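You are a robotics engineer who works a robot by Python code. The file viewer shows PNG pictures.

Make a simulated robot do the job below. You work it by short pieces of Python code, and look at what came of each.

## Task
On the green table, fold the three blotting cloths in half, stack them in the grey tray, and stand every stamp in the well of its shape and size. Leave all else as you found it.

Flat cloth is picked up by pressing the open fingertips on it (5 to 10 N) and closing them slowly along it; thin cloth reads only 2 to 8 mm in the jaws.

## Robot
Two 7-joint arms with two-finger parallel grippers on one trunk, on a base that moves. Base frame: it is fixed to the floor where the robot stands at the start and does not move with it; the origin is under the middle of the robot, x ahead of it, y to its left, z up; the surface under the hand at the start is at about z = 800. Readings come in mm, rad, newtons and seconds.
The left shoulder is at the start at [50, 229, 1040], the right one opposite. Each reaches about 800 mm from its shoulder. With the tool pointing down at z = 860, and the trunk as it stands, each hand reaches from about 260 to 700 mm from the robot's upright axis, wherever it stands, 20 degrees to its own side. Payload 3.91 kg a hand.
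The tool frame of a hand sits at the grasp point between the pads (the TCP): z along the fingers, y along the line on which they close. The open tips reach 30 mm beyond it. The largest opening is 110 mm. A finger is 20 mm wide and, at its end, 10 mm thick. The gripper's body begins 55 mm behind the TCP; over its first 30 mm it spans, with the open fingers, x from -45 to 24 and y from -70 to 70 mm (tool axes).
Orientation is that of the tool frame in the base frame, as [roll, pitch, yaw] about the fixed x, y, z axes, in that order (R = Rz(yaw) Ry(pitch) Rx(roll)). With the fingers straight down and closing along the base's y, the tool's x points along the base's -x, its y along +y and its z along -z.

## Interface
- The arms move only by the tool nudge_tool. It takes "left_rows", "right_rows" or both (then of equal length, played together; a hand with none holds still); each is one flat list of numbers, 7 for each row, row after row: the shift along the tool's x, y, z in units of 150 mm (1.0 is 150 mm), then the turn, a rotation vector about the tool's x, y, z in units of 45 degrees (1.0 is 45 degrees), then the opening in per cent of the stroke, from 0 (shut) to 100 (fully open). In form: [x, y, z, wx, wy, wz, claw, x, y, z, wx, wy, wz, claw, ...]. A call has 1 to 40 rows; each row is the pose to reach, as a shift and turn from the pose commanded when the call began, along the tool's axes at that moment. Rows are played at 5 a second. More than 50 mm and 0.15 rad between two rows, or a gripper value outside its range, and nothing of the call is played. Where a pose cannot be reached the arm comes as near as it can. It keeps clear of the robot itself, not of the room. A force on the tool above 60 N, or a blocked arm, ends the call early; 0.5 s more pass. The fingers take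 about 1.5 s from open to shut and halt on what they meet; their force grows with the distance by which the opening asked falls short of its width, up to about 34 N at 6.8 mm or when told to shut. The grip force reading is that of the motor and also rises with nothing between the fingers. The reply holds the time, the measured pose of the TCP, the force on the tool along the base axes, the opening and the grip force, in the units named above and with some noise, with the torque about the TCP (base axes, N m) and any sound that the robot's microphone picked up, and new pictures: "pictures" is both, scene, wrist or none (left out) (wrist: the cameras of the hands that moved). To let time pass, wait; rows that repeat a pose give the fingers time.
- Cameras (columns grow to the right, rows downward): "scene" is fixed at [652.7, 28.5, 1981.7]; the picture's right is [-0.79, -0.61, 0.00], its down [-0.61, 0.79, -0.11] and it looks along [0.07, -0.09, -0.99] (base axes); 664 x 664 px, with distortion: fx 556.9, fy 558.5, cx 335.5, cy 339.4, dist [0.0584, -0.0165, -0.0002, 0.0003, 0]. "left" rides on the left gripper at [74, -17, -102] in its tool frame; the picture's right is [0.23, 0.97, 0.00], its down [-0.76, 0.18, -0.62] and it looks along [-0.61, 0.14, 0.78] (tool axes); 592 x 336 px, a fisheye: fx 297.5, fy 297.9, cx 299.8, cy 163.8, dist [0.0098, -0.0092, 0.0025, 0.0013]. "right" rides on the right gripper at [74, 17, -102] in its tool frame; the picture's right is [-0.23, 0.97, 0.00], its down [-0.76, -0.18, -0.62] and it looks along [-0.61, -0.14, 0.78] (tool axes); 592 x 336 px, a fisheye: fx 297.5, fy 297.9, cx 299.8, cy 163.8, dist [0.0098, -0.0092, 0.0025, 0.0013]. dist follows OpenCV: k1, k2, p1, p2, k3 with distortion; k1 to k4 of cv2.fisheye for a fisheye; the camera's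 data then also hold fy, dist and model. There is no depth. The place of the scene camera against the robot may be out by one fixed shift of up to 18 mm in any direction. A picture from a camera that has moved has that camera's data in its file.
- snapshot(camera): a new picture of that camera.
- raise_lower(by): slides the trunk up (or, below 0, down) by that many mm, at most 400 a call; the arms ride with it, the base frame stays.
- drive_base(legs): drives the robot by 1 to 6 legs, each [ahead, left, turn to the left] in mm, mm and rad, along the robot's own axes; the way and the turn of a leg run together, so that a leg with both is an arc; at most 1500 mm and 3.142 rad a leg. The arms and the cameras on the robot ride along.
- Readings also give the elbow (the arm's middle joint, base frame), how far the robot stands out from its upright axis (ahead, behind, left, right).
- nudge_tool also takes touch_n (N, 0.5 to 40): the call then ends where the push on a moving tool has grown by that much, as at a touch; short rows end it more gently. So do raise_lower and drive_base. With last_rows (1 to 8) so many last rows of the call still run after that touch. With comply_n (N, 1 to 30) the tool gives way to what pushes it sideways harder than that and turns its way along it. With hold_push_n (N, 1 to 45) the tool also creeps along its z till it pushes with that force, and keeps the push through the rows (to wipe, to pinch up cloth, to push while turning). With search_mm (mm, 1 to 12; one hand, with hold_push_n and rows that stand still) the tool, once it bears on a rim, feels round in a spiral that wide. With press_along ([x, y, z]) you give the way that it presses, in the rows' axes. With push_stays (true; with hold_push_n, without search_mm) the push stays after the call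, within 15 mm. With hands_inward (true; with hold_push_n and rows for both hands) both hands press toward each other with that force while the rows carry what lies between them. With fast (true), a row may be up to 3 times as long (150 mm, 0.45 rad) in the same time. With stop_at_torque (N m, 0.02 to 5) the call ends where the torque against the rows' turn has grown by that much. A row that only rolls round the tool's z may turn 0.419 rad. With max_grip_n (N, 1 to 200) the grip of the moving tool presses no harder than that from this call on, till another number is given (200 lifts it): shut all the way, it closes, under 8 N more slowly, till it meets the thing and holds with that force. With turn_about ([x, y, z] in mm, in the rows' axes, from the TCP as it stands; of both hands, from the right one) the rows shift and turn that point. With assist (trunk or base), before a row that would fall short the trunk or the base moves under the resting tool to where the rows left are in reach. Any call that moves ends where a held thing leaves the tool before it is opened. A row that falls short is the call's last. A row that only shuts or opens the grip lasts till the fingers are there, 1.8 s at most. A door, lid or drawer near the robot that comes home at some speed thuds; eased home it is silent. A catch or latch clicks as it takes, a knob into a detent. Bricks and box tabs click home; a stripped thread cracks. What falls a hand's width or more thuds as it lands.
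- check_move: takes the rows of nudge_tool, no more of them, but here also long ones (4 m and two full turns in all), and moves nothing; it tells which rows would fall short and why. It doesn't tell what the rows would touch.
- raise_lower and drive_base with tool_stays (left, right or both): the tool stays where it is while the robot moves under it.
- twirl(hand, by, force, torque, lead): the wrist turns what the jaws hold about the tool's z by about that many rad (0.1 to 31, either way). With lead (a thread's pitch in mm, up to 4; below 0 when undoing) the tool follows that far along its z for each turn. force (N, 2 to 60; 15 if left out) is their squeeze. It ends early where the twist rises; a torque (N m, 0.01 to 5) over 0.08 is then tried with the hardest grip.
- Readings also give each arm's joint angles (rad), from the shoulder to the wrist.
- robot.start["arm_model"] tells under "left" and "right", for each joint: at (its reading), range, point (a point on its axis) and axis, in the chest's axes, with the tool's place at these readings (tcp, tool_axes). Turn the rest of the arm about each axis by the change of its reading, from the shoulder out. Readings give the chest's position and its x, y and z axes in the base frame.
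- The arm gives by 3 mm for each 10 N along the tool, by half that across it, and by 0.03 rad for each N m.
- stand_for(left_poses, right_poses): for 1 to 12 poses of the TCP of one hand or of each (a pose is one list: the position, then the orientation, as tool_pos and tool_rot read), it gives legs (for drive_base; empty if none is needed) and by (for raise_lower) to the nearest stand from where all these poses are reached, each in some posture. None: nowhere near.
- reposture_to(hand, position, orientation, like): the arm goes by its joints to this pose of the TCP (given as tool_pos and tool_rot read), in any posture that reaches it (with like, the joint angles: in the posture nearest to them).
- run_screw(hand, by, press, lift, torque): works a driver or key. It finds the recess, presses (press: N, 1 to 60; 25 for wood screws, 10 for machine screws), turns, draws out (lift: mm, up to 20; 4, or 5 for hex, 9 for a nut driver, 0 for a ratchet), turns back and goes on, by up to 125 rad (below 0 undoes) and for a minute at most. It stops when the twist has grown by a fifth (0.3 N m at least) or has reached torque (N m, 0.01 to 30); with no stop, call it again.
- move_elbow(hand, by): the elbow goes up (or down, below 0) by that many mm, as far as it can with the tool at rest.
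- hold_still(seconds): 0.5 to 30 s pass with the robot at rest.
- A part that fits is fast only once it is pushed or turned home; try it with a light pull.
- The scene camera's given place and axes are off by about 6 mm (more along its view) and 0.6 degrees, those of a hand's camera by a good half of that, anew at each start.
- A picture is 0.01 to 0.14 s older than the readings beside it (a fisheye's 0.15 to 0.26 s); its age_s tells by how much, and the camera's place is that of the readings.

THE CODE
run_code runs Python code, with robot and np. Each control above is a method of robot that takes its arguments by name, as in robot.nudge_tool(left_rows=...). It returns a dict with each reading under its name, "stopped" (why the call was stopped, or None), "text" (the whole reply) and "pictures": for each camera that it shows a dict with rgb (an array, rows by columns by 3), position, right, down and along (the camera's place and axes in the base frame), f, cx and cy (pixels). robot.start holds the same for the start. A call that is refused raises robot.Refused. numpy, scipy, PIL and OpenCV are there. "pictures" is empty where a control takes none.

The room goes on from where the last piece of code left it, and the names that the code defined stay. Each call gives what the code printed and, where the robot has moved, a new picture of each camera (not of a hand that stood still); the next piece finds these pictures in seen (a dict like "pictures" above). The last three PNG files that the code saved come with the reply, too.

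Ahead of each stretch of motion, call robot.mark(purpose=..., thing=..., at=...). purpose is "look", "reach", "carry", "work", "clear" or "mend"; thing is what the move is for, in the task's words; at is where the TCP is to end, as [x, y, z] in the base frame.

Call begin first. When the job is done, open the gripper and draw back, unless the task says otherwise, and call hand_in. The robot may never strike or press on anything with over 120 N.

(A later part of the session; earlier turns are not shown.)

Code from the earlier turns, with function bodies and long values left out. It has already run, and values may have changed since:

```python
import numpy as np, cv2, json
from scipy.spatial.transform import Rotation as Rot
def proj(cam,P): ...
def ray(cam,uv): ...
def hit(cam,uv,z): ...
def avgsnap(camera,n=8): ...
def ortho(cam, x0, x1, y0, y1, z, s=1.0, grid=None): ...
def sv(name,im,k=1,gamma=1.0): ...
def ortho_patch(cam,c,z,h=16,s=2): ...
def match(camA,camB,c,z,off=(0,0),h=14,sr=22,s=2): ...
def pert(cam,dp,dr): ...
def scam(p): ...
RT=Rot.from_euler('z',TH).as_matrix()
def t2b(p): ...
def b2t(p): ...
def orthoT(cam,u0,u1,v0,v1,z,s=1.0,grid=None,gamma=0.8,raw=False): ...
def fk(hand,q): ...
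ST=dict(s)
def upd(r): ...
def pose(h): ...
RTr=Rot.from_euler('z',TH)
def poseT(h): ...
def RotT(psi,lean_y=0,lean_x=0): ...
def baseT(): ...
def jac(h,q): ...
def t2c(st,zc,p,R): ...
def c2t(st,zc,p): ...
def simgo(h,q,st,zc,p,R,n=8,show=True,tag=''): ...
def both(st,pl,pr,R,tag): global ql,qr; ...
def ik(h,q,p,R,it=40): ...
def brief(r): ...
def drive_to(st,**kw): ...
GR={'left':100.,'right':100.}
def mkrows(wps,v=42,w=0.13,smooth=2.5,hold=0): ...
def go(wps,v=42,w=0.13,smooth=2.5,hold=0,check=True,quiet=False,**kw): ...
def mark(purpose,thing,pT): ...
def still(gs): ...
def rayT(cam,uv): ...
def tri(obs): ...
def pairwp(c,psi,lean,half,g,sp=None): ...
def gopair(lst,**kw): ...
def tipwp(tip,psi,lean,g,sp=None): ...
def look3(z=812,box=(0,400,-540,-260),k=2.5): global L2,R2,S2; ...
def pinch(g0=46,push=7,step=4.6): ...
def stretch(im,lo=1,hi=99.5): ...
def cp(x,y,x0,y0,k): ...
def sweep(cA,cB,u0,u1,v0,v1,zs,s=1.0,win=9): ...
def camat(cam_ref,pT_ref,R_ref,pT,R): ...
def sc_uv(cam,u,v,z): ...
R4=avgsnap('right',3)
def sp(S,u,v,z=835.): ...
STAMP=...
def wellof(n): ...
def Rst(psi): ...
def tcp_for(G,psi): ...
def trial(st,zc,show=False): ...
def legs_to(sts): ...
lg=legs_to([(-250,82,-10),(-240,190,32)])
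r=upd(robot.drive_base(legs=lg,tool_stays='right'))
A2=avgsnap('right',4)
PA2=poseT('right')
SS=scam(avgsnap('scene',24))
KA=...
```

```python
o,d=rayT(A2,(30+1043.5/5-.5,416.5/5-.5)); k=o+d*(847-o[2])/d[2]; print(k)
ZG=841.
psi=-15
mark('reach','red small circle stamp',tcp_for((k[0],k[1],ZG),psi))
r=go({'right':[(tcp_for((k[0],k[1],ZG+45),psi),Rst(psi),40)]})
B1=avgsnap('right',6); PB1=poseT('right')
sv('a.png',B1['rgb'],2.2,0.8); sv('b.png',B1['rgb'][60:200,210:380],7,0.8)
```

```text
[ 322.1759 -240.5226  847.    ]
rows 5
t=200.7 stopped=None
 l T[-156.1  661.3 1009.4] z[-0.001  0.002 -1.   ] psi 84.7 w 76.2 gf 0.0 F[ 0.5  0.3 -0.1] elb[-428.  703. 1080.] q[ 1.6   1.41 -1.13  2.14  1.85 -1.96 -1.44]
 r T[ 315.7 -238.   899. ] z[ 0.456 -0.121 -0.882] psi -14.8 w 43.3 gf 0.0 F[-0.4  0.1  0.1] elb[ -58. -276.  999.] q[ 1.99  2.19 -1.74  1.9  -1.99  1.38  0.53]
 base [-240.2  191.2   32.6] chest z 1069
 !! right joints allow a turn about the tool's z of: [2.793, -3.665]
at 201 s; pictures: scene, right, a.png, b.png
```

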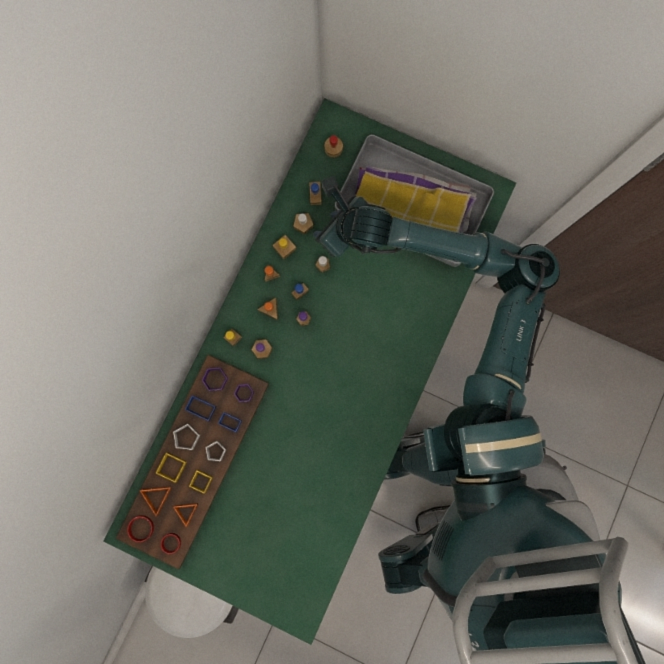

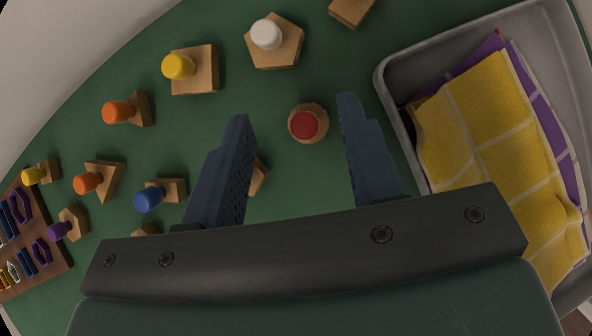

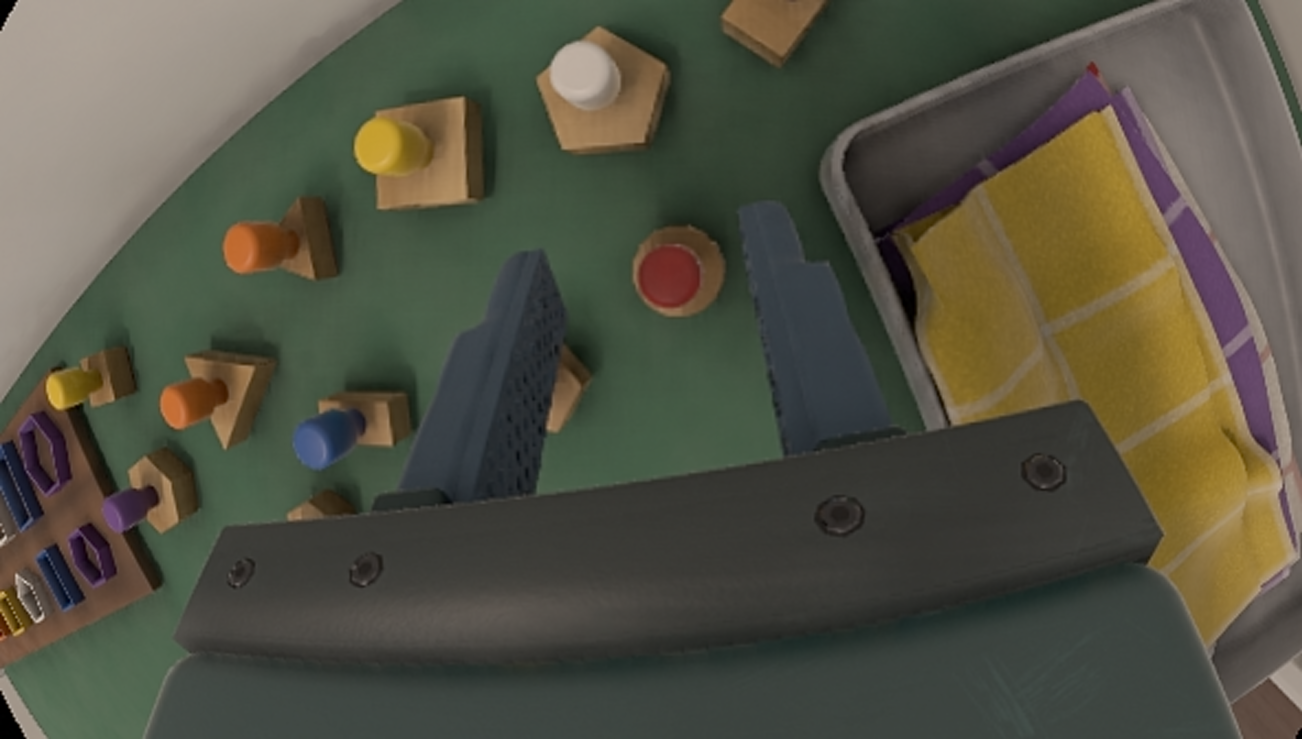

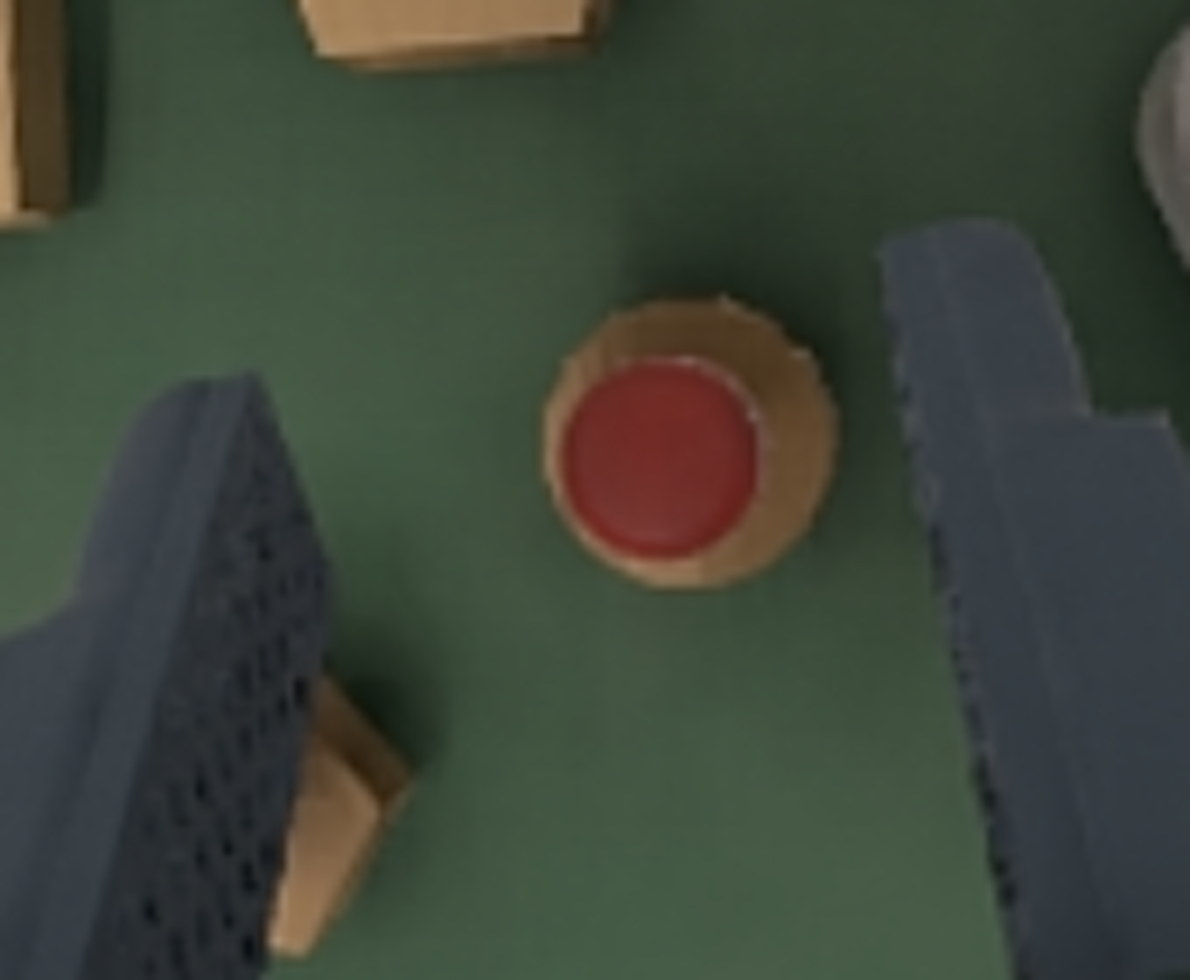

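```python
from scipy.optimize import least_squares
from scipy.ndimage import map_coordinates, gaussian_filter
NS={'circle':24,'hexagon':6,'pentagon':5,'square':4,'triangle':3,'rectangle':4}
def poly(shape,size,az,off=0.,asp=0.48):
    """vertices (ccw) ; size = circumradius (rectangle: half length); off grows each side outward"""
    if shape=='rectangle':
        a,b=size+off,size*asp+off; P=np.array([[a,-b],[a,b],[-a,b],[-a,-b]],float)
    else:
        n=NS[shape]; t=np.arange(n)*2*np.pi/n+(np.pi/4 if shape=='square' else 0)
        P=(size+off/np.cos(np.pi/n))*np.c_[np.cos(t),np.sin(t)]
    c,s=np.cos(np.radians(az)),np.sin(np.radians(az)); return P@np.array([[c,s],[-s,c]])
def edge_pts(P,m):
    Q=np.roll(P,-1,0); f=(np.arange(m)+.5)/m*0.76+0.12 if m>1 else np.array([.5])
    X=(P[:,None]*(1-f[None,:,None])+Q[:,None]*f[None,:,None]).reshape(-1,2)
    d=Q-P; d/=np.linalg.norm(d,axis=1)[:,None]; N=np.repeat(np.c_[d[:,1],-d[:,0]],len(f),0)
    return X,N
MS={'circle':2,'hexagon':7,'pentagon':8,'square':10,'triangle':13,'rectangle':10}
def pT(cam,P): return proj(cam,t2b(P))
def stamp_pts(shape,x,dim,C):
    """x=(u,v,az,size,z0); dim=(hb,htop,rcap,hcap0,asp) -> 3D contour points, normals, kind(0 base,1 cap far,2 cap near)"""
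    u,v,az,sz,z0=x; hb,ht,rc,hc,asp=dim
    X,N=edge_pts(poly(shape,sz,az,0,asp),MS[shape]); X=X+[u,v]
    vis=((C[:2]-X)*N).sum(1)>0
    P1=np.c_[X,np.where(vis,z0,z0+hb)]
    t=np.arange(32)*2*np.pi/32; N2=np.c_[np.cos(t),np.sin(t)]; X2=N2*rc+[u,v]
    vis2=((C[:2]-X2)*N2).sum(1)>0
    P2=np.c_[X2,np.where(vis2,z0+hc,z0+ht)]
    return np.vstack([P1,P2]),np.vstack([N,N2]),np.r_[np.zeros(len(P1)),np.where(vis2,2,1)]
def hull_mask(m,uv):
    h=cv2.convexHull(np.round(np.asarray(uv)*16).astype(np.int32)); cv2.fillConvexPoly(m,h,255,8,4)
def box(x0,x1,y0,y1,z0,z1): return np.array([[a,b,c] for a in np.linspace(x0,x1,3) for b in np.linspace(y0,y1,3) for c in np.linspace(z0,z1,3)])
def finger_mask(cam,ps,w,dil=3):
    p,R=ps; m=np.zeros(cam['rgb'].shape[:2],np.uint8)
    for sg in (1,-1):
        for b in (box(-10.5,10.5,sg*(w/2-.5),sg*(w/2+10.5),8,30.5),box(-12,12,sg*(w/2-.5),sg*(w/2+17),-55,9)): hull_mask(m,pT(cam,p+R.apply(b)))
    for y in np.arange(-70,70,20): hull_mask(m,pT(cam,p+R.apply(box(-45,24,y,y+20,-85,-54))))
    return cv2.dilate(m,np.ones((2*dil+1,2*dil+1),np.uint8))
def cap_mask(cam,x,dim,m,grow=0.):
    t=np.arange(24)*2*np.pi/24; c=np.c_[np.cos(t),np.sin(t)]; hb,ht,rc,hc,_=dim
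    hull_mask(m,pT(cam,np.vstack([np.c_[c*(rc+grow)+x[:2],np.full(24,x[4]+z)] for z in (ht+1,hc)])))
    hull_mask(m,pT(cam,np.vstack([np.c_[c*(6+grow)+x[:2],np.full(24,x[4]+z)] for z in (hb,hc)])))
def feats(cam):
    if 'feat' not in cam:
        im=np.asarray(cam['rgb'],np.float32); cam['feat']=(im,300*(im+4)/(im+4).sum(2,keepdims=True))
    return cam['feat']
def find_edges(cam,P,N,chroma,rng=4.0,thr=1.5):
    uv=pT(cam,P); T_=np.c_[-N[:,1],N[:,0],np.zeros(len(N))]; tg=pT(cam,P+0.5*T_)-uv; tg/=np.linalg.norm(tg,axis=1)[:,None]
    n=np.c_[tg[:,1],-tg[:,0]]; o=pT(cam,P+0.5*np.c_[N,np.zeros(len(N))])-uv; n*=np.sign((n*o).sum(1))[:,None]
    s=np.arange(-rng-1.5,rng+1.51,0.25); im,ch=feats(cam); prof=0
    for k in (-1,0,1):
        X=(uv+k*tg*0.8)[:,None]+s[None,:,None]*n[:,None]
        a=np.stack([map_coordinates(im[...,c],[X[...,1],X[...,0]],order=1,mode='nearest') for c in range(3)],-1)
        b=np.stack([map_coordinates(ch[...,c],[X[...,1],X[...,0]],order=1,mode='nearest') for c in range(3)],-1)
        prof=prof+np.where(np.asarray(chroma)[:,None,None],b,a)/3
    g=np.linalg.norm(np.gradient(gaussian_filter(prof,(0,1.6,0),mode='nearest'),0.25,axis=1),axis=2)
    sc=g*np.exp(-0.5*(s/rng)**2); sc[:,:5]=0; sc[:,-5:]=0; i=sc.argmax(1); e=np.zeros(len(P)); gm=g[np.arange(len(P)),i]
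    for j in range(len(P)):
        sl=slice(i[j]-5,i[j]+6); w=np.maximum(g[j,sl]-0.6*gm[j],0); e[j]=(w@s[sl])/max(w.sum(),1e-9)
    H,W_=im.shape[:2]; ok=(gm>thr)&(uv[:,0]>4)&(uv[:,0]<W_-5)&(uv[:,1]>4)&(uv[:,1]<H-5)
    return uv+e[:,None]*n,n,ok,uv
def inm(m,uv):
    i=np.clip(np.round(uv).astype(int),0,[m.shape[1]-1,m.shape[0]-1]); return m[i[:,1],i[:,0]]>0
def stamp_obs(cam,shape,x,dim,fm,rng):
    C=b2t(cam['position']); P,N,kd=stamp_pts(shape,x,dim,C)
    E,n,ok,uv=find_edges(cam,P,N,kd==0,rng)
    m=np.zeros(cam['rgb'].shape[:2],np.uint8); cap_mask(cam,np.array(x),dim,m); m=cv2.dilate(m,np.ones((5,5),np.uint8))
    ok&=~((kd==0)&inm(m,uv))
    if fm is not None: ok&=~inm(fm,uv)
    ang=np.degrees(np.arctan2(np.linalg.norm(C[:2]-x[:2]),C[2]-x[4]-35))
    if ang>22: ok&=kd!=2
    return dict(E=E,n=n,ok=ok,kd=kd,C=C)
def overlay(cam,items,box_,k=6,gamma=0.8):
    x0,x1,y0,y1=box_; im=255*(np.clip(cam['rgb'][y0:y1,x0:x1],0,255)/255)**gamma
    im=np.ascontiguousarray(np.clip(cv2.resize(im.astype(np.float32),None,fx=k,fy=k,interpolation=cv2.INTER_CUBIC),0,255).astype(np.uint8))
    for uv,col in items:
        for a in uv: cv2.circle(im,(int(round((a[0]-x0+.5)*k-.5)),int(round((a[1]-y0+.5)*k-.5))),1,col,-1)
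    return im
SZ={'big':dict(square=25.5,hexagon=22,triangle=28.5,pentagon=23.5,rectangle=24,circle=21),'small':dict(square=18.3,hexagon=16,triangle=20.5,pentagon=17,rectangle=17.3,circle=15)}
K0={'yellow small square':(414,43.9),'purple big hexagon':(347,39.9),'orange big triangle':(368.5,-44.6),'purple small hexagon':(294.7,-57),'orange small triangle':(399.8,-114.3),'blue small rectangle':(327.1,-106.5),'yellow big square':(398.7,-180),'white small pentagon':(307.7,-180.9),'white big pentagon':(384.6,-244.9),'red small circle':(321.3,-241.2),'blue big rectangle':(390,-316),'red big circle':(398,-428)}
NAMES=list(STAMP); shp=lambda n:n.split()[2]
X0={n:np.array([*K0[n],STAMP[n][2],SZ[n.split()[1]][shp(n)],801.5]) for n in NAMES}
DIM=np.array([16,45,9,25,0.48])
fmB=finger_mask(B1,PB1,43.3,0)
it=[(pT(B1,stamp_pts(shp(n),X0[n],DIM,b2t(B1['position']))[0]),(0,255,255)) for n in NAMES]
cs=cv2.findContours(fmB,cv2.RETR_LIST,cv2.CHAIN_APPROX_NONE)[0]; it+=[(c[:,0],(255,0,0)) for c in cs]
sv('a.png',overlay(B1,it,(10,420,0,260),3.4))
```

```text
at 201 s; pictures: a.png
```

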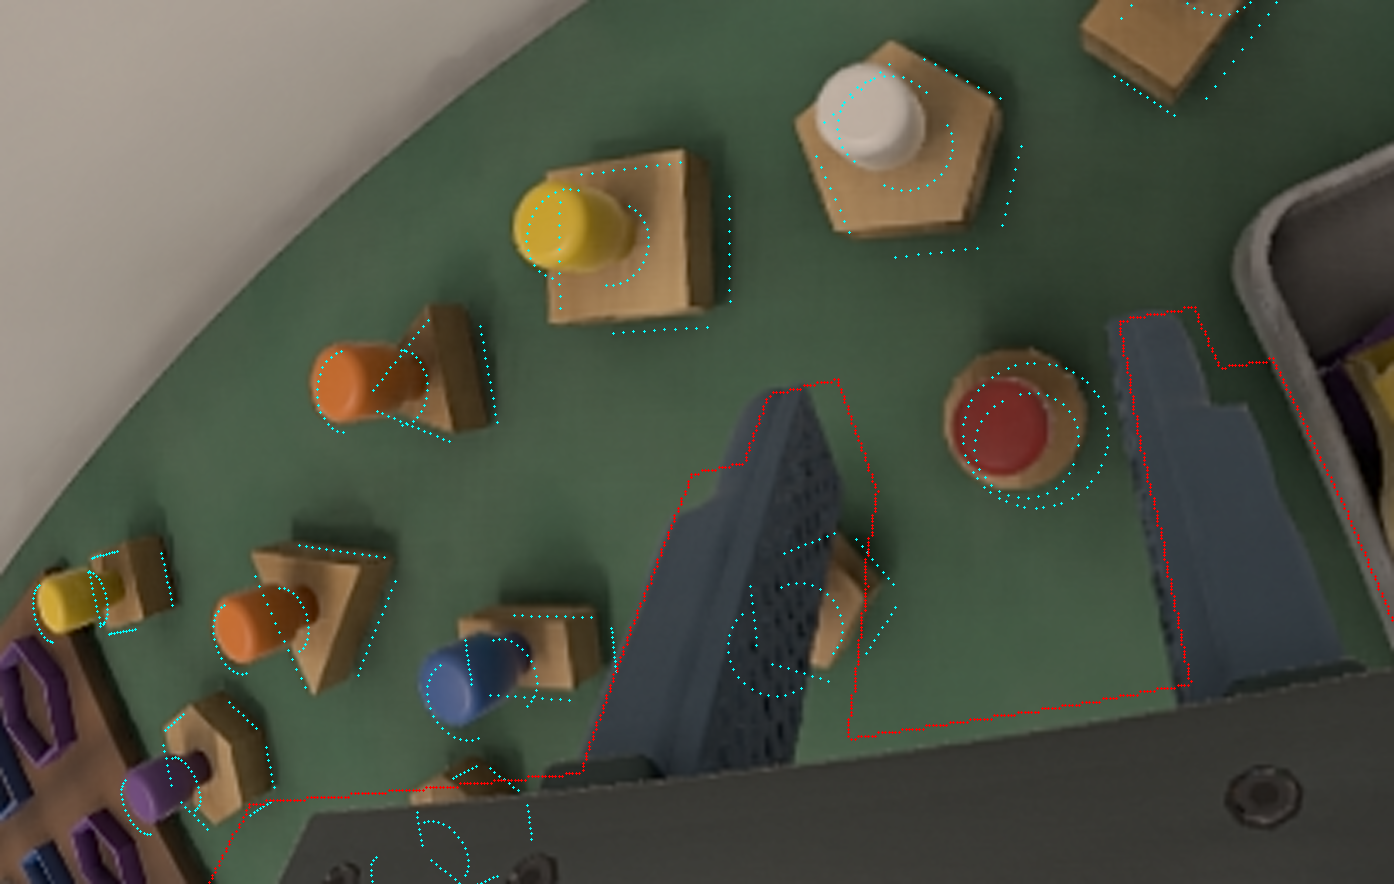

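```python
def pertT(cam,x):
    """shift (T axes, mm) and turn (T axes, rad) of a camera"""
    c=pert(cam,RTr.apply(x[:3]),RTr.apply(x[3:6])); return c
views=[(SS,None),(A2,finger_mask(A2,PA2,40.5,8)),(B1,finger_mask(B1,PB1,43.3,8))]
for c,_ in views: feats(c)
def unpack(z):
    X={n:np.r_[z[4*i:4*i+4],801.5] for i,n in enumerate(NAMES)}; dim=z[48:53]
    cams=[SS]+[pertT(views[k+1][0],z[53+6*k:59+6*k]*[1,1,1,.01,.01,.01]) for k in range(2)]
    return X,dim,cams
z=np.r_[np.concatenate([X0[n][:4] for n in NAMES]),DIM,np.zeros(12)]
z[53+6+1]=-3; z[53+6]=-1.5; z0=z.copy()
for itn,rng in enumerate((5,4,3,2,2)):
    X,dim,cams=unpack(z); OB=[]
    for k,c in enumerate(cams):
        for n in NAMES:
            ob=stamp_obs(c,shp(n),X[n],dim,views[k][1],rng if k else min(rng,1.5))
            if k==0: ob['ok']&=ob['kd']!=2
            if ob['ok'].sum()>8: OB.append((k,n,ob))
    def res(z):
        X,dim,cams=unpack(z); out=[]
        for k,n,ob in OB:
            P=stamp_pts(shp(n),X[n],dim,ob['C'])[0]; out.append((((pT(cams[k],P)-ob['E'])*ob['n']).sum(1))[ob['ok']])
        out.append((z[48:53]-DIM)/[3,4,1.5,3,0.05]*0.3); out.append(z[53:]*np.tile([.05,.05,.05,.2,.2,.2],2)); out.append((z[2:48:4]-z0[2:48:4])*0.02)
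        return np.concatenate(out)
    s=least_squares(res,z,loss='soft_l1',f_scale=0.3,max_nfev=12); z=s.x
    print(itn,len(s.fun),np.round(np.median(np.abs(s.fun)),3),np.round(z[48:53],2),np.round(z[53:],2))
X,dim,cams=unpack(z)
for n in NAMES: print(n,np.round(X[n],2))
it=[]
for k,n,ob in OB:
    if k==2: it+=[(pT(cams[2],stamp_pts(shp(n),X[n],dim,ob['C'])[0])[ob['ok']],(0,255,255))]
sv('a.png',overlay(B1,it,(10,420,0,260),3.4))
```

```text
0 1380 0.357 [16.04 43.84  8.62 24.94  0.58] [-0.48 -1.31  0.47  0.35  0.39 -0.51 -2.47 -3.88  1.    0.78  1.09 -0.88]
1 1413 0.186 [15.36 44.2   8.62 25.78  0.56] [-1.37 -4.16  2.56  0.53  0.19 -0.29 -4.4  -5.46  1.97  0.78  0.06 -0.51]
2 1421 0.179 [15.22 44.32  8.6  26.01  0.56] [-1.28 -4.12  3.01  0.46  0.24 -0.3  -4.36 -5.28  2.44  0.63  0.09 -0.53]
3 1425 0.177 [15.19 44.35  8.58 25.61  0.56] [-1.38 -4.17  3.03  0.47  0.21 -0.3  -4.38 -5.35  2.51  0.64  0.08 -0.53]
4 1422 0.178 [15.21 44.37  8.57 25.53  0.56] [-1.29 -4.16  3.06  0.46  0.24 -0.3  -4.34 -5.36  2.51  0.64  0.1  -0.53]
yellow small square [413.74  42.85 -15.69  19.01 801.5 ]
purple big hexagon [346.8   40.32  90.65  22.79 801.5 ]
orange big triangle [368.36 -44.48  29.11  28.73 801.5 ]
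purple small hexagon [294.75 -56.12  91.13  15.62 801.5 ]
orange small triangle [ 400.43 -114.69  -44.89   21.14  801.5 ]
blue small rectangle [ 327.   -106.13   65.78   17.43  801.5 ]
yellow big square [ 400.18 -180.62  -24.05   26.67  801.5 ]
white small pentagon [ 307.42 -181.23   33.15   17.58  801.5 ]
white big pentagon [ 386.29 -246.42  -24.     23.99  801.5 ]
red small circle [ 321.89 -242.32   -0.37   15.23  801.5 ]
blue big rectangle [ 390.78 -317.41  -62.41   22.93  801.5 ]
red big circle [ 399.24 -430.59   -0.02   21.61  801.5 ]
at 201 s; pictures: a.png
```

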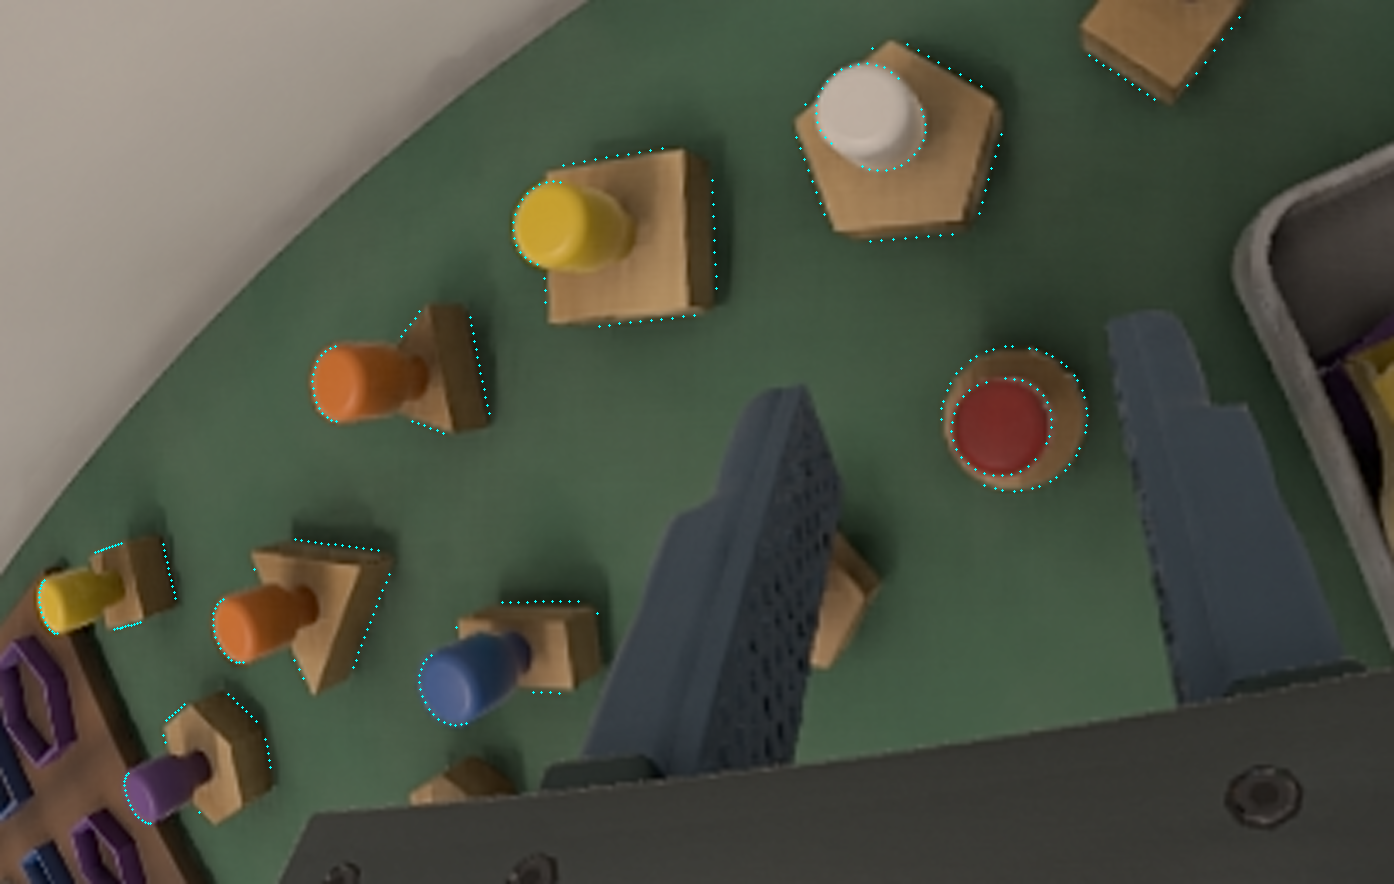

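```python
XS={n:X[n].copy() for n in NAMES}; DIM=np.array([15.2,44.4,8.6,25.5,0.52])
pB,RB=PB1
drot=RB.inv().apply(np.array([.55,.17,-.42])*.01)
def hcam(pic,ps,dt=None):
    p,R=ps; dt=DT if dt is None else dt
    c=pertT(pic,np.r_[R.apply(dt),R.apply(drot)]); return c
c=hcam(B1,PB1,np.zeros(3))
def intool(c,ps,uv,ax,val):
    o,d=rayT(c,uv); o=ps[1].inv().apply(o-ps[0]); d=ps[1].inv().apply(d); return o+d*(val-o[ax])/d[ax]
for nm,uv in [('R tip',cp(880,245,210,60,7)),('L tip',cp(255,372,210,60,7)),('L back',cp(338,590,210,60,7))]:
    print(nm,np.round(intool(c,PB1,uv,2,30),1),np.round(intool(c,PB1,uv,0,10),1))
for nm,uv in [('R root',(10+1178/3.4,700/3.4)),('L root',(10+700/3.4,765/3.4))]:
    print(nm,np.round(intool(c,PB1,uv,0,10),1))
c5=hcam(R4,(np.array([160.2,-320.3,867.1]),RotT(-33.3,15,-23)),np.zeros(3))
sv('a.png',B1['rgb'][80:240,170:430],5.4,0.55)
```

```text
R tip [10.2 18.7 30. ] [10.  18.7 30.5]
L tip [ 10.8 -26.9  30. ] [ 10.  -27.4  31.6]
L back [ -9.1 -27.   30. ] [ 10. -17.  -0.]
R root [ 10.   18.1 -42.9]
L root [ 10.  -26.6 -42.1]
at 201 s; pictures: a.png
```

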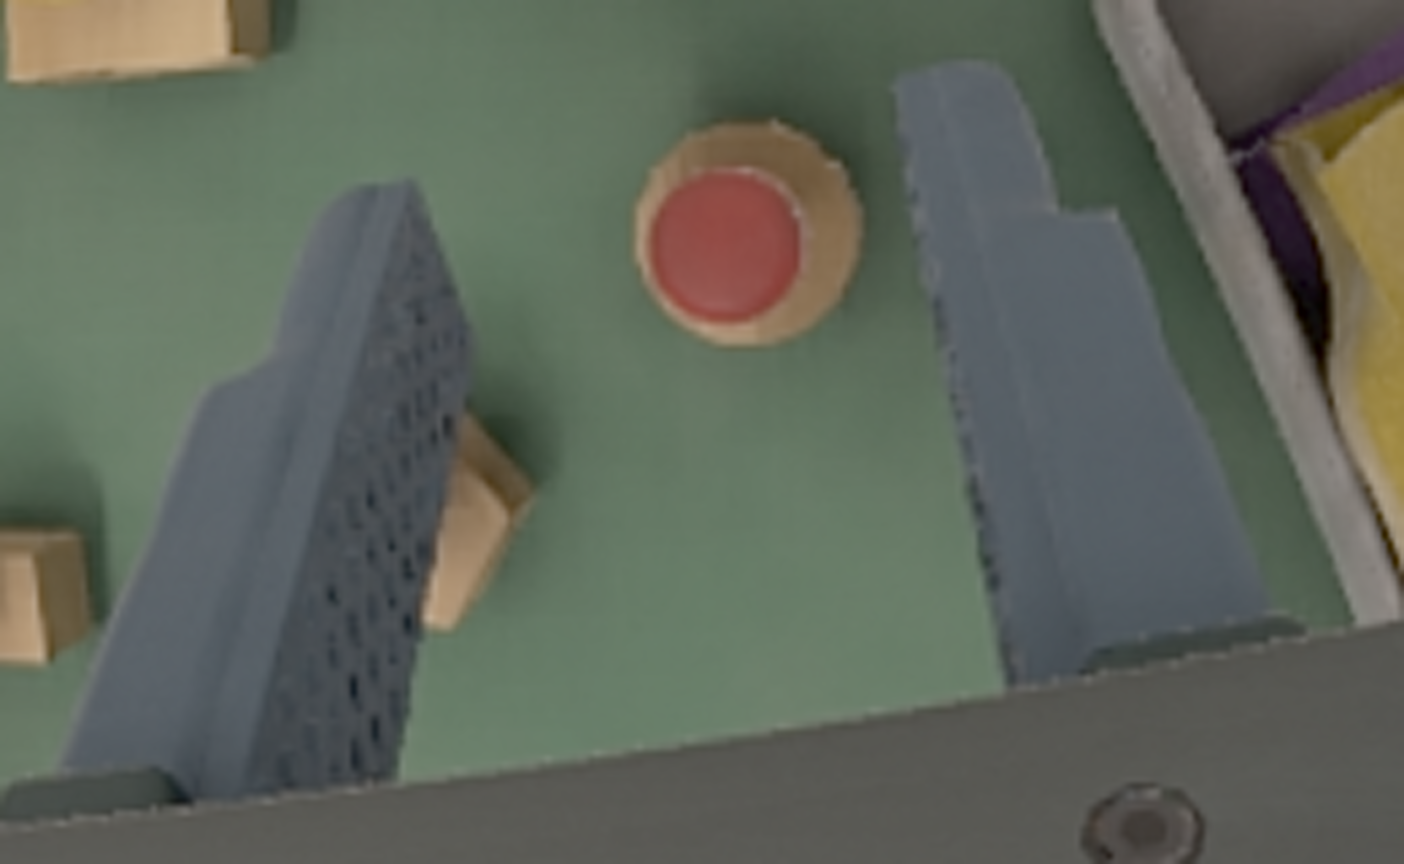

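```python
DT=np.array([-0.5,4.1,0.])
LEFTOVER=list(NAMES)
def shot(n=5):
    ps=poseT('right'); pic=avgsnap('right',n); c=hcam(pic,ps); feats(c); return c,ps,finger_mask(c,ps,ST['right_width']+1.5,3)
def fit_cam(c,fm,names,d0=np.zeros(3),rngs=(6,4,3,2)):
    z=np.r_[d0,0,0,0.]
    for rng in rngs:
        cc=pertT(c,z*[1,1,1,.01,.01,.01]); OB=[]
        for n in names:
            C=b2t(cc['position'])
            if np.linalg.norm(XS[n][:2]-C[:2])>300: continue
            ob=stamp_obs(cc,shp(n),XS[n],DIM,fm,rng)
            if ob['ok'].sum()>8: OB.append((stamp_pts(shp(n),XS[n],DIM,ob['C'])[0],ob))
        def res(z):
            cc=pertT(c,z*[1,1,1,.01,.01,.01])
            return np.concatenate([(((pT(cc,P)-ob['E'])*ob['n']).sum(1))[ob['ok']] for P,ob in OB]+[(z[:3]-d0)*[.05,.05,.4],z[3:]*3])
        s=least_squares(res,z,loss='soft_l1',f_scale=0.4); z=s.x
    return z,np.median(np.abs(s.fun)),len(s.fun)
def fit_stamp(c,fm,n,x,rngs=(5,3,2,2),waz=0.05,fitz=False):
    x=np.array(x,float); xi=x.copy()
    for rng in rngs:
        ob=stamp_obs(c,shp(n),x,DIM,fm,rng)
        def res(z):
            P=stamp_pts(shp(n),np.r_[z[:3],x[3],z[3] if fitz else x[4]],DIM,ob['C'])[0]
            return np.r_[(((pT(c,P)-ob['E'])*ob['n']).sum(1)+z[4]*(ob['kd']==0)+z[5]*(ob['kd']>0))[ob['ok']],(z[2]-xi[2])*waz,(z[3]-xi[4])*0.1,z[4:]*1.0]
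        s=least_squares(res,np.r_[x[:3],x[4],0,0],loss='soft_l1',f_scale=0.4); x[:3]=s.x[:3]
        if fitz: x[4]=s.x[3]
    P=stamp_pts(shp(n),x,DIM,ob['C'])[0]
    return x,np.median(np.abs(s.fun)),[(pT(c,P)[ob['ok']],(0,255,255))],int(ob['ok'].sum())
OFF=np.array([-3.,-1.5,2.5])   # map - told
def see_stamp(n,name='a.png'):
    global OFF
    c,ps,fm=shot()
    z,m,k=fit_cam(c,fm,LEFTOVER,OFF); OFF=z[:3].copy()
    x=XS[n].copy(); x[:2]-=OFF[:2]; x[4]-=OFF[2]; x[2]-=np.degrees(z[5]*.01)
    x,m2,it,k2=fit_stamp(c,fm,n,x)
    print('cam',np.round(z,2),round(m,2),k,'| stamp',np.round(x,2),round(m2,2),k2)
    if name: sv(name,overlay(c,it,(220,390,50,200),5))
    return x
n='red small circle'
xs=see_stamp(n)
def grasp(n,x,psi):
    G=np.array([x[0],x[1],x[4]+39]); p=tcp_for(G,psi)
    mark('reach',n+' stamp',p)
    rows=mkrows({'right':[(p+[0,0,14],Rst(psi),36,20),(p,Rst(psi),28,12)]},smooth=1.6)['right_rows']
    last=rows[-7:-1]
    for g in (18,0): rows+=last+[g]
    r=upd(robot.nudge_tool(right_rows=rows)); GR['right']=0.; return r
print(np.round(tcp_for((xs[0],xs[1],xs[4]+39),-15)-poseT('right')[0],1))
```

```text
cam [-2.56 -1.45  2.9   0.04  0.06 -0.01] 0.18 342 | stamp [ 324.58 -241.12   -0.66   15.23  798.6 ] 0.15 72
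[  2.   -1.3 -48.2]
at 201 s; pictures: a.png
```

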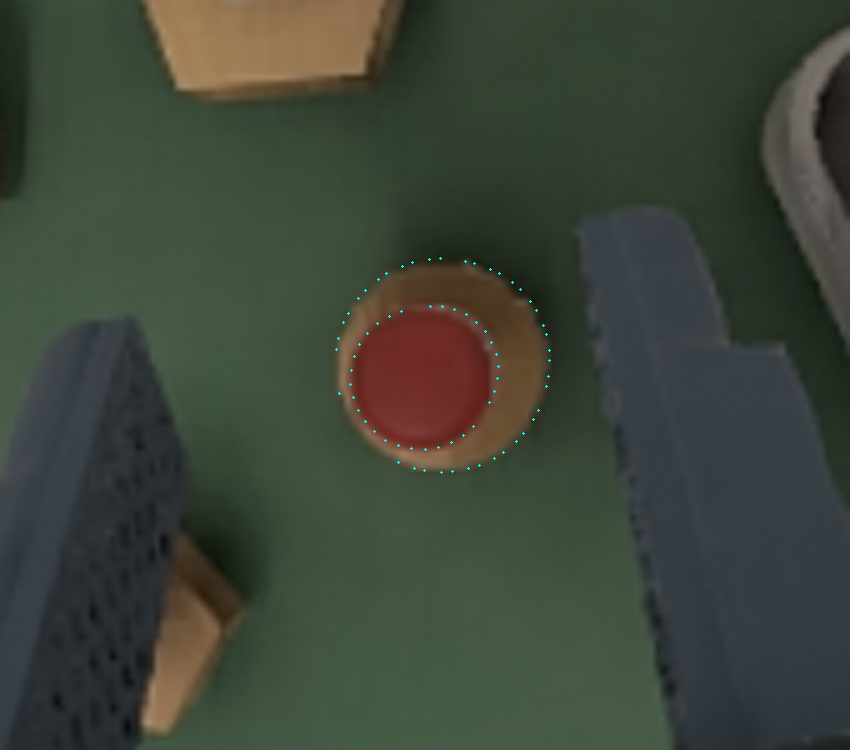

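```python
r=grasp(n,xs,-15); brief(r)
def inhand(n,xs,name='a.png'):
    c,ps,fm=shot()
    oth=[m for m in LEFTOVER if m!=n]
    x=xs.copy()
    if len(oth)>=3:
        z,m,k=fit_cam(c,fm,oth,OFF); print('cam',np.round(z,2),round(m,2),k)
        if k>80: x[4]=801.5-z[2]
    p,R=ps; y=R.as_matrix()[:,1]; x[:2]-=y[:2]*((x[:2]-p[:2])@y[:2])   # the jaws centre it
    x,m2,it,k2=fit_stamp(c,fm,n,x,waz=0.5)
    b=R.inv().apply(np.r_[x[:2],x[4]]-p); print('held',np.round(x,2),round(m2,2),k2,'bottom in tool',np.round(b,2),'w %.1f'%ST['right_width'])
    if name: sv(name,overlay(c,it,(220,390,50,200),5))
    return dict(n=n,b=b,R=R,az=x[2],x=x)
H=inhand(n,xs)
```

```text
t=203.0 stopped=None
 l T[-156.   661.2 1009.5] z[-0.001  0.002 -1.   ] psi 84.6 w 76.2 gf 0.0 F[ 0.5  0.3 -0.2] elb[-428.  703. 1080.] q[ 1.6   1.41 -1.13  2.14  1.85 -1.96 -1.44]
 r T[ 317.4 -239.8  850.4] z[ 0.455 -0.124 -0.882] psi -15.2 w 16.3 gf 33.9 F[-0.3 -0.   0.4] elb[ -63. -275.  993.] q[ 2.    2.22 -1.89  1.88 -2.05  1.25  0.56]
 base [-240.2  191.2   32.6] chest z 1069
 !! right joints allow a turn about the tool's z of: [2.967, -3.665]
cam [-1.66 -0.55  1.77 -0.03 -0.12 -0.08] 0.2 215
held [ 323.16 -241.85   -0.64   15.23  799.73] 0.27 16 bottom in tool [-18.48   0.46  47.57] w 16.3
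at 203 s; pictures: scene, right, a.png
```

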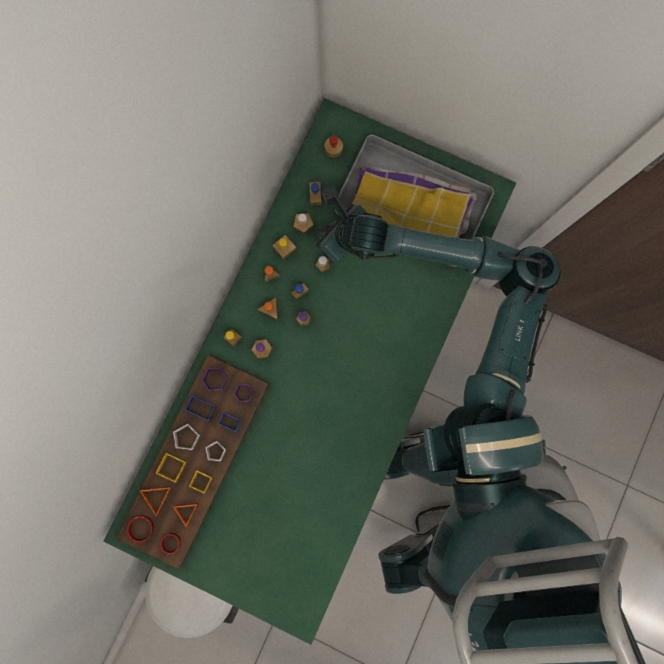

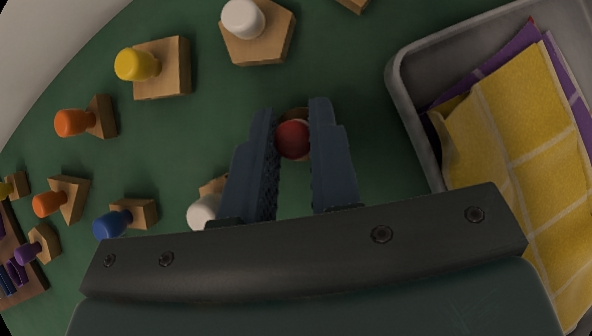

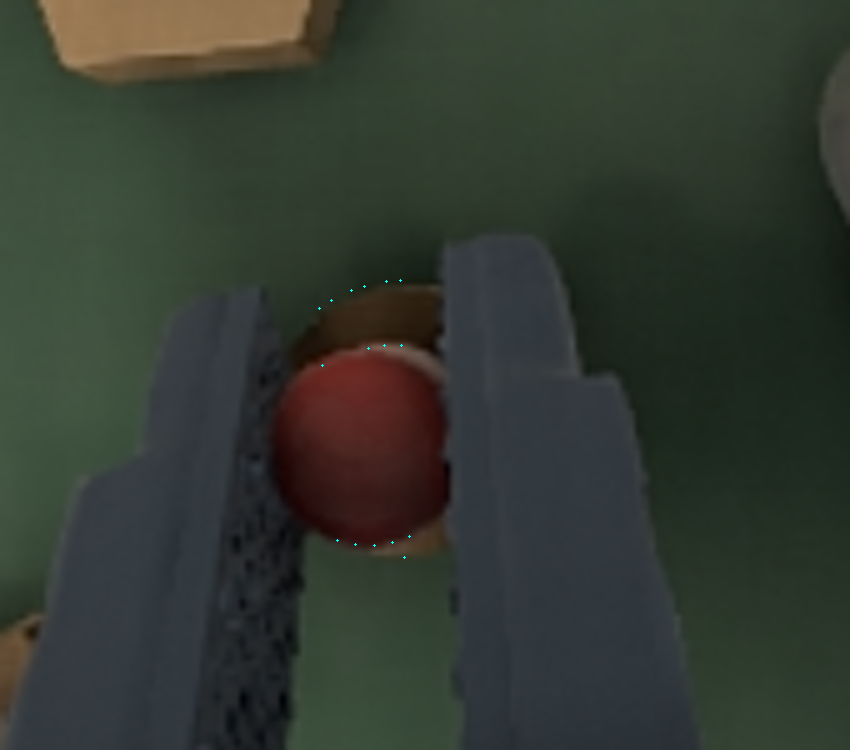

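```python
def tcp_bottom(H,B,psi): return np.array(B,float)-Rst(psi).apply(H['b'])
def carry(H,psi0,psi1,B1_,zc=874,slow=16):
    B0=np.r_[H['x'][:2],H['x'][4]]; B1_=np.array(B1_,float); d=B1_[:2]-B0[:2]; L=np.linalg.norm(d); e=d/L
    pts=[(np.r_[B0[:2],B0[2]+52],0,30),(np.r_[B0[:2]+e*25,zc],0.02,42),(np.r_[B0[:2]+d*0.5,zc+4],0.5,45),(np.r_[B1_[:2]-e*22,zc-2],0.97,45),(np.r_[B1_[:2],max(B1_[2]+12,852)],1,30),(B1_,1,slow)]
    if B1_[2]>845: pts=pts[:4]+[(B1_,1,25)]
    wps=[(tcp_bottom(H,B,psi0+(psi1-psi0)*f),Rst(psi0+(psi1-psi0)*f),0,sp_) for B,f,sp_ in pts]
    return go({'right':wps},smooth=2,quiet=True)
def bR(r):
    p,R=poseT('right'); x=R.as_matrix()[:,0]
    print('t=%.1f'%r['time'],r['stopped'],'T',np.round(p,1),'psi %.1f'%np.degrees(np.arctan2(x[1],x[0])),'w %.1f'%ST['right_width'],'F',np.round(np.array(ST['right_wrist_force'])@RT,1),'elb',np.round(b2t(ST['right_elbow'])),np.round(ST['right_joint angles'],2),'zc %.0f'%baseT()[1])
    known=('time','left_','right_','trunk travel','robot x','stands out','chest ','right joints allow')
    for l in r['text'].split('\n'):
        if not l.startswith(known): print(' !!',l)
mark('carry',n+' stamp',tcp_bottom(H,(341,471,812),25))
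r=carry(H,-15,25,(341,455,860)); bR(r)
LEFTOVER.remove(n)
W1=shot(6)
sv('a.png',W1[0]['rgb'],2.3,0.7)
```

```text
t=207.5 None T [335.4 452.6 912.4] psi 24.6 w 16.3 F [ 0.   0.2 -0.1] elb [ 220.  118. 1113.] [ 1.73  0.33 -1.79  1.3  -1.83  1.24  1.19] zc 1070
at 207 s; pictures: scene, right, a.png
```

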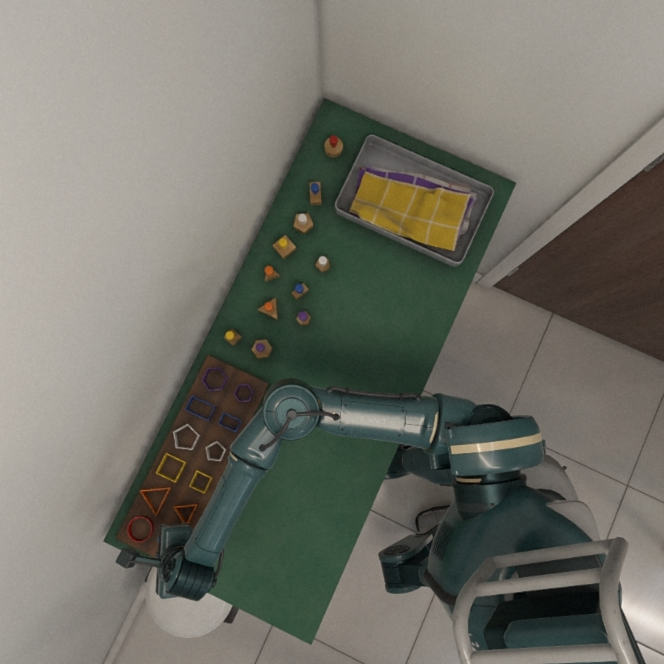

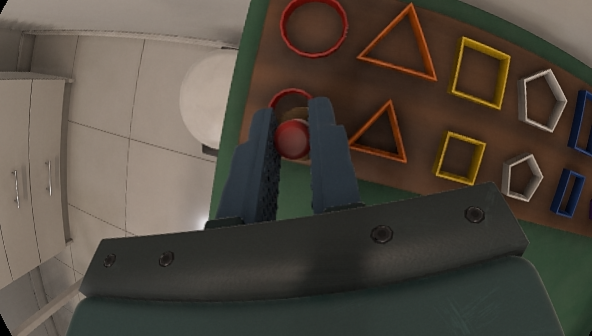

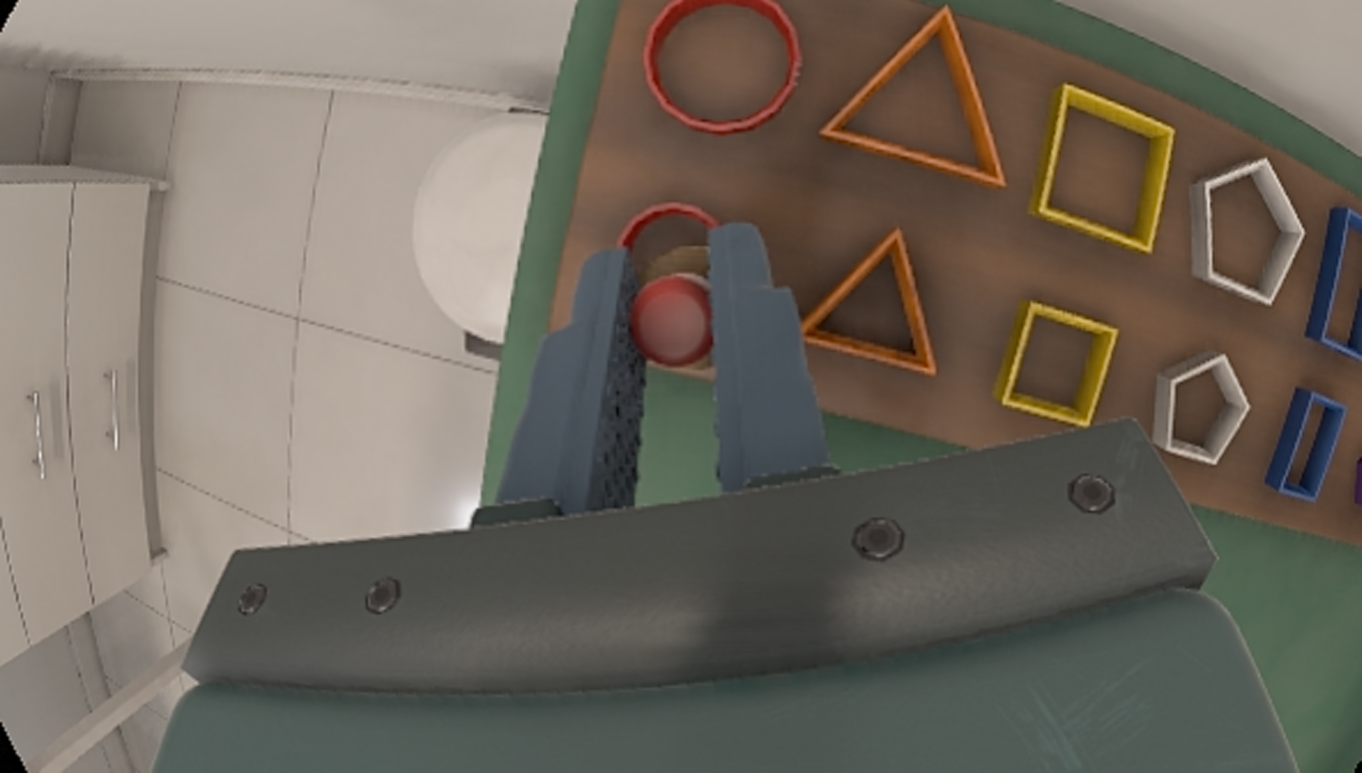

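```python
ORD=['hexagon','rectangle','pentagon','square','triangle','circle']
CF={'red':(1,-1,0),'orange':(1,0,-1),'yellow':(0,1,-1),'white':(-1,0,1),'blue':(-1,0,1),'purple':(0,-1,1)}
def well_pts(shape,x,wd,C):
    """x=(u,v,az,size(inner),asp) wd=(zb,h,t)"""
    u,v,az,sz,asp=x; zb,h,t=wd; Ps=[];Ns=[];kd=[]
    for k,off in enumerate((0,t)):
        X,N=edge_pts(poly(shape,sz,az,off,asp),MS[shape]); X=X+[u,v]; f=((C[:2]-X)*N).sum(1)>0
        low=f if k else ~f
        Ps.append(np.c_[X,np.where(low,zb,zb+h)]); Ns.append(N if k else -N); kd.append(np.where(low,2,0)+k)
    return np.vstack(Ps),np.vstack(Ns),np.concatenate(kd)
def find_rim(cam,P,N,col,rng):
    uv=pT(cam,P); T_=np.c_[-N[:,1],N[:,0],np.zeros(len(N))]; tg=pT(cam,P+0.5*T_)-uv; tg/=np.linalg.norm(tg,axis=1)[:,None]
    n=np.c_[tg[:,1],-tg[:,0]]; o=pT(cam,P+0.5*np.c_[N,np.zeros(len(N))])-uv; n*=np.sign((n*o).sum(1))[:,None]
    key='f_'+col
    if key not in cam: cam[key]=feats(cam)[1]@np.array(CF[col],np.float32)
    s=np.arange(-rng-1.5,rng+1.51,0.25); prof=0
    for k in (-1,0,1):
        X=(uv+k*tg*0.8)[:,None]+s[None,:,None]*n[:,None]; prof=prof+map_coordinates(cam[key],[X[...,1],X[...,0]],order=1,mode='nearest')/3
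    g=np.maximum(-np.gradient(gaussian_filter(prof,(0,1.6),mode='nearest'),0.25,axis=1),0)
    sc=g*np.exp(-0.5*(s/rng)**2); sc[:,:5]=0; sc[:,-5:]=0; i=np.clip(sc.argmax(1),5,len(s)-6); e=np.zeros(len(P)); gm=g[np.arange(len(P)),i]
    for j in range(len(P)):
        sl=slice(i[j]-5,i[j]+6); w=np.maximum(g[j,sl]-0.6*gm[j],0); e[j]=(w@s[sl])/max(w.sum(),1e-9)
    H_,W_=cam[key].shape; ok=(gm>3)&(uv[:,0]>4)&(uv[:,0]<W_-5)&(uv[:,1]>4)&(uv[:,1]<H_-5)
    return uv+e[:,None]*n,n,ok,uv
def well_obs(cam,n,x,wd,fm,rng):
    C=b2t(cam['position']); P,N,kd=well_pts(shp(n),x,wd,C); E,nn,ok,uv=find_rim(cam,P,N,n.split()[0],rng)
    if fm is not None: ok&=~inm(fm,uv)
    # points on the floor that the near wall hides
    lo=kd==2
    if lo.any():
        Q=P[lo]+(C-P[lo])*(wd[1]/(C[2]-wd[0])); pl=poly(shp(n),x[3],x[2],-1.5,x[4])+x[:2]
        ins=np.array([cv2.pointPolygonTest(pl.astype(np.float32),(float(a),float(b)),False)>0 for a,b in Q[:,:2]]); ok[np.where(lo)[0][~ins]]=False
    return dict(E=E,n=nn,ok=ok,kd=kd,C=C)
def held_mask(c,ps,H,fm,grow=2):
    p,R=ps; B=p+R.apply(H['b']); x=XS[H['n']].copy(); D=R*H['R'].inv(); dz=np.degrees(D.as_rotvec()[2]); x[:3]=[B[0],B[1],H['az']+dz]; x[4]=B[2]
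    m=fm.copy(); pl=poly(shp(H['n']),x[3],x[2],grow,DIM[4])+x[:2]
    hull_mask(m,pT(c,np.vstack([np.c_[pl,np.full(len(pl),x[4]+z)] for z in (0,15.5)]))); cap_mask(c,x,DIM,m,grow)
    return m,x
apo=lambda sh:(1 if sh=='rectangle' else np.cos(np.pi/NS[sh]))
def wgrid(g,n):
    ub,us,v0,pit,a=g; k=ORD.index(shp(n)); uu=ub if 'big' in n else us; c_,s_=np.cos(np.radians(a)),np.sin(np.radians(a))
    d=np.array([uu-373,(k-2.5)*pit]); return np.array([373+c_*d[0]-s_*d[1],v0+s_*d[0]+c_*d[1],a+(90 if shp(n)=='hexagon' else 0)])
fmW,_=held_mask(W1[0],W1[1],H,W1[2])
cA2=hcam(A2,PA2); cB1=hcam(B1,PB1)
vw=[(SS,None),(W1[0],fmW)]
def unp(z):
    Wd={n:np.r_[wgrid(z[:5],n),z[5+i],(z[17] if 'big' in n else z[18])] for i,n in enumerate(NAMES)}
    return Wd,z[19:22],[SS,pertT(vw[1][0],z[22:28]*[1,1,1,.01,.01,.01])]
z=np.r_[408,339,305.7,66.3,0,[XS[n][3]+1.3/apo(shp(n)) for n in NAMES],.55,.55,810,10,2.5,0,0,0,0,0,0,np.zeros(4)]
it=[]
Wd,wd,cams=unp(z)
for n_ in NAMES: it+=[(pT(cams[1],well_pts(shp(n_),Wd[n_],wd,b2t(cams[1]['position']))[0]),(0,255,255))]
sv('a.png',overlay(W1[0],it,(240,592,0,230),4))
```

```text
at 207 s; pictures: a.png
```

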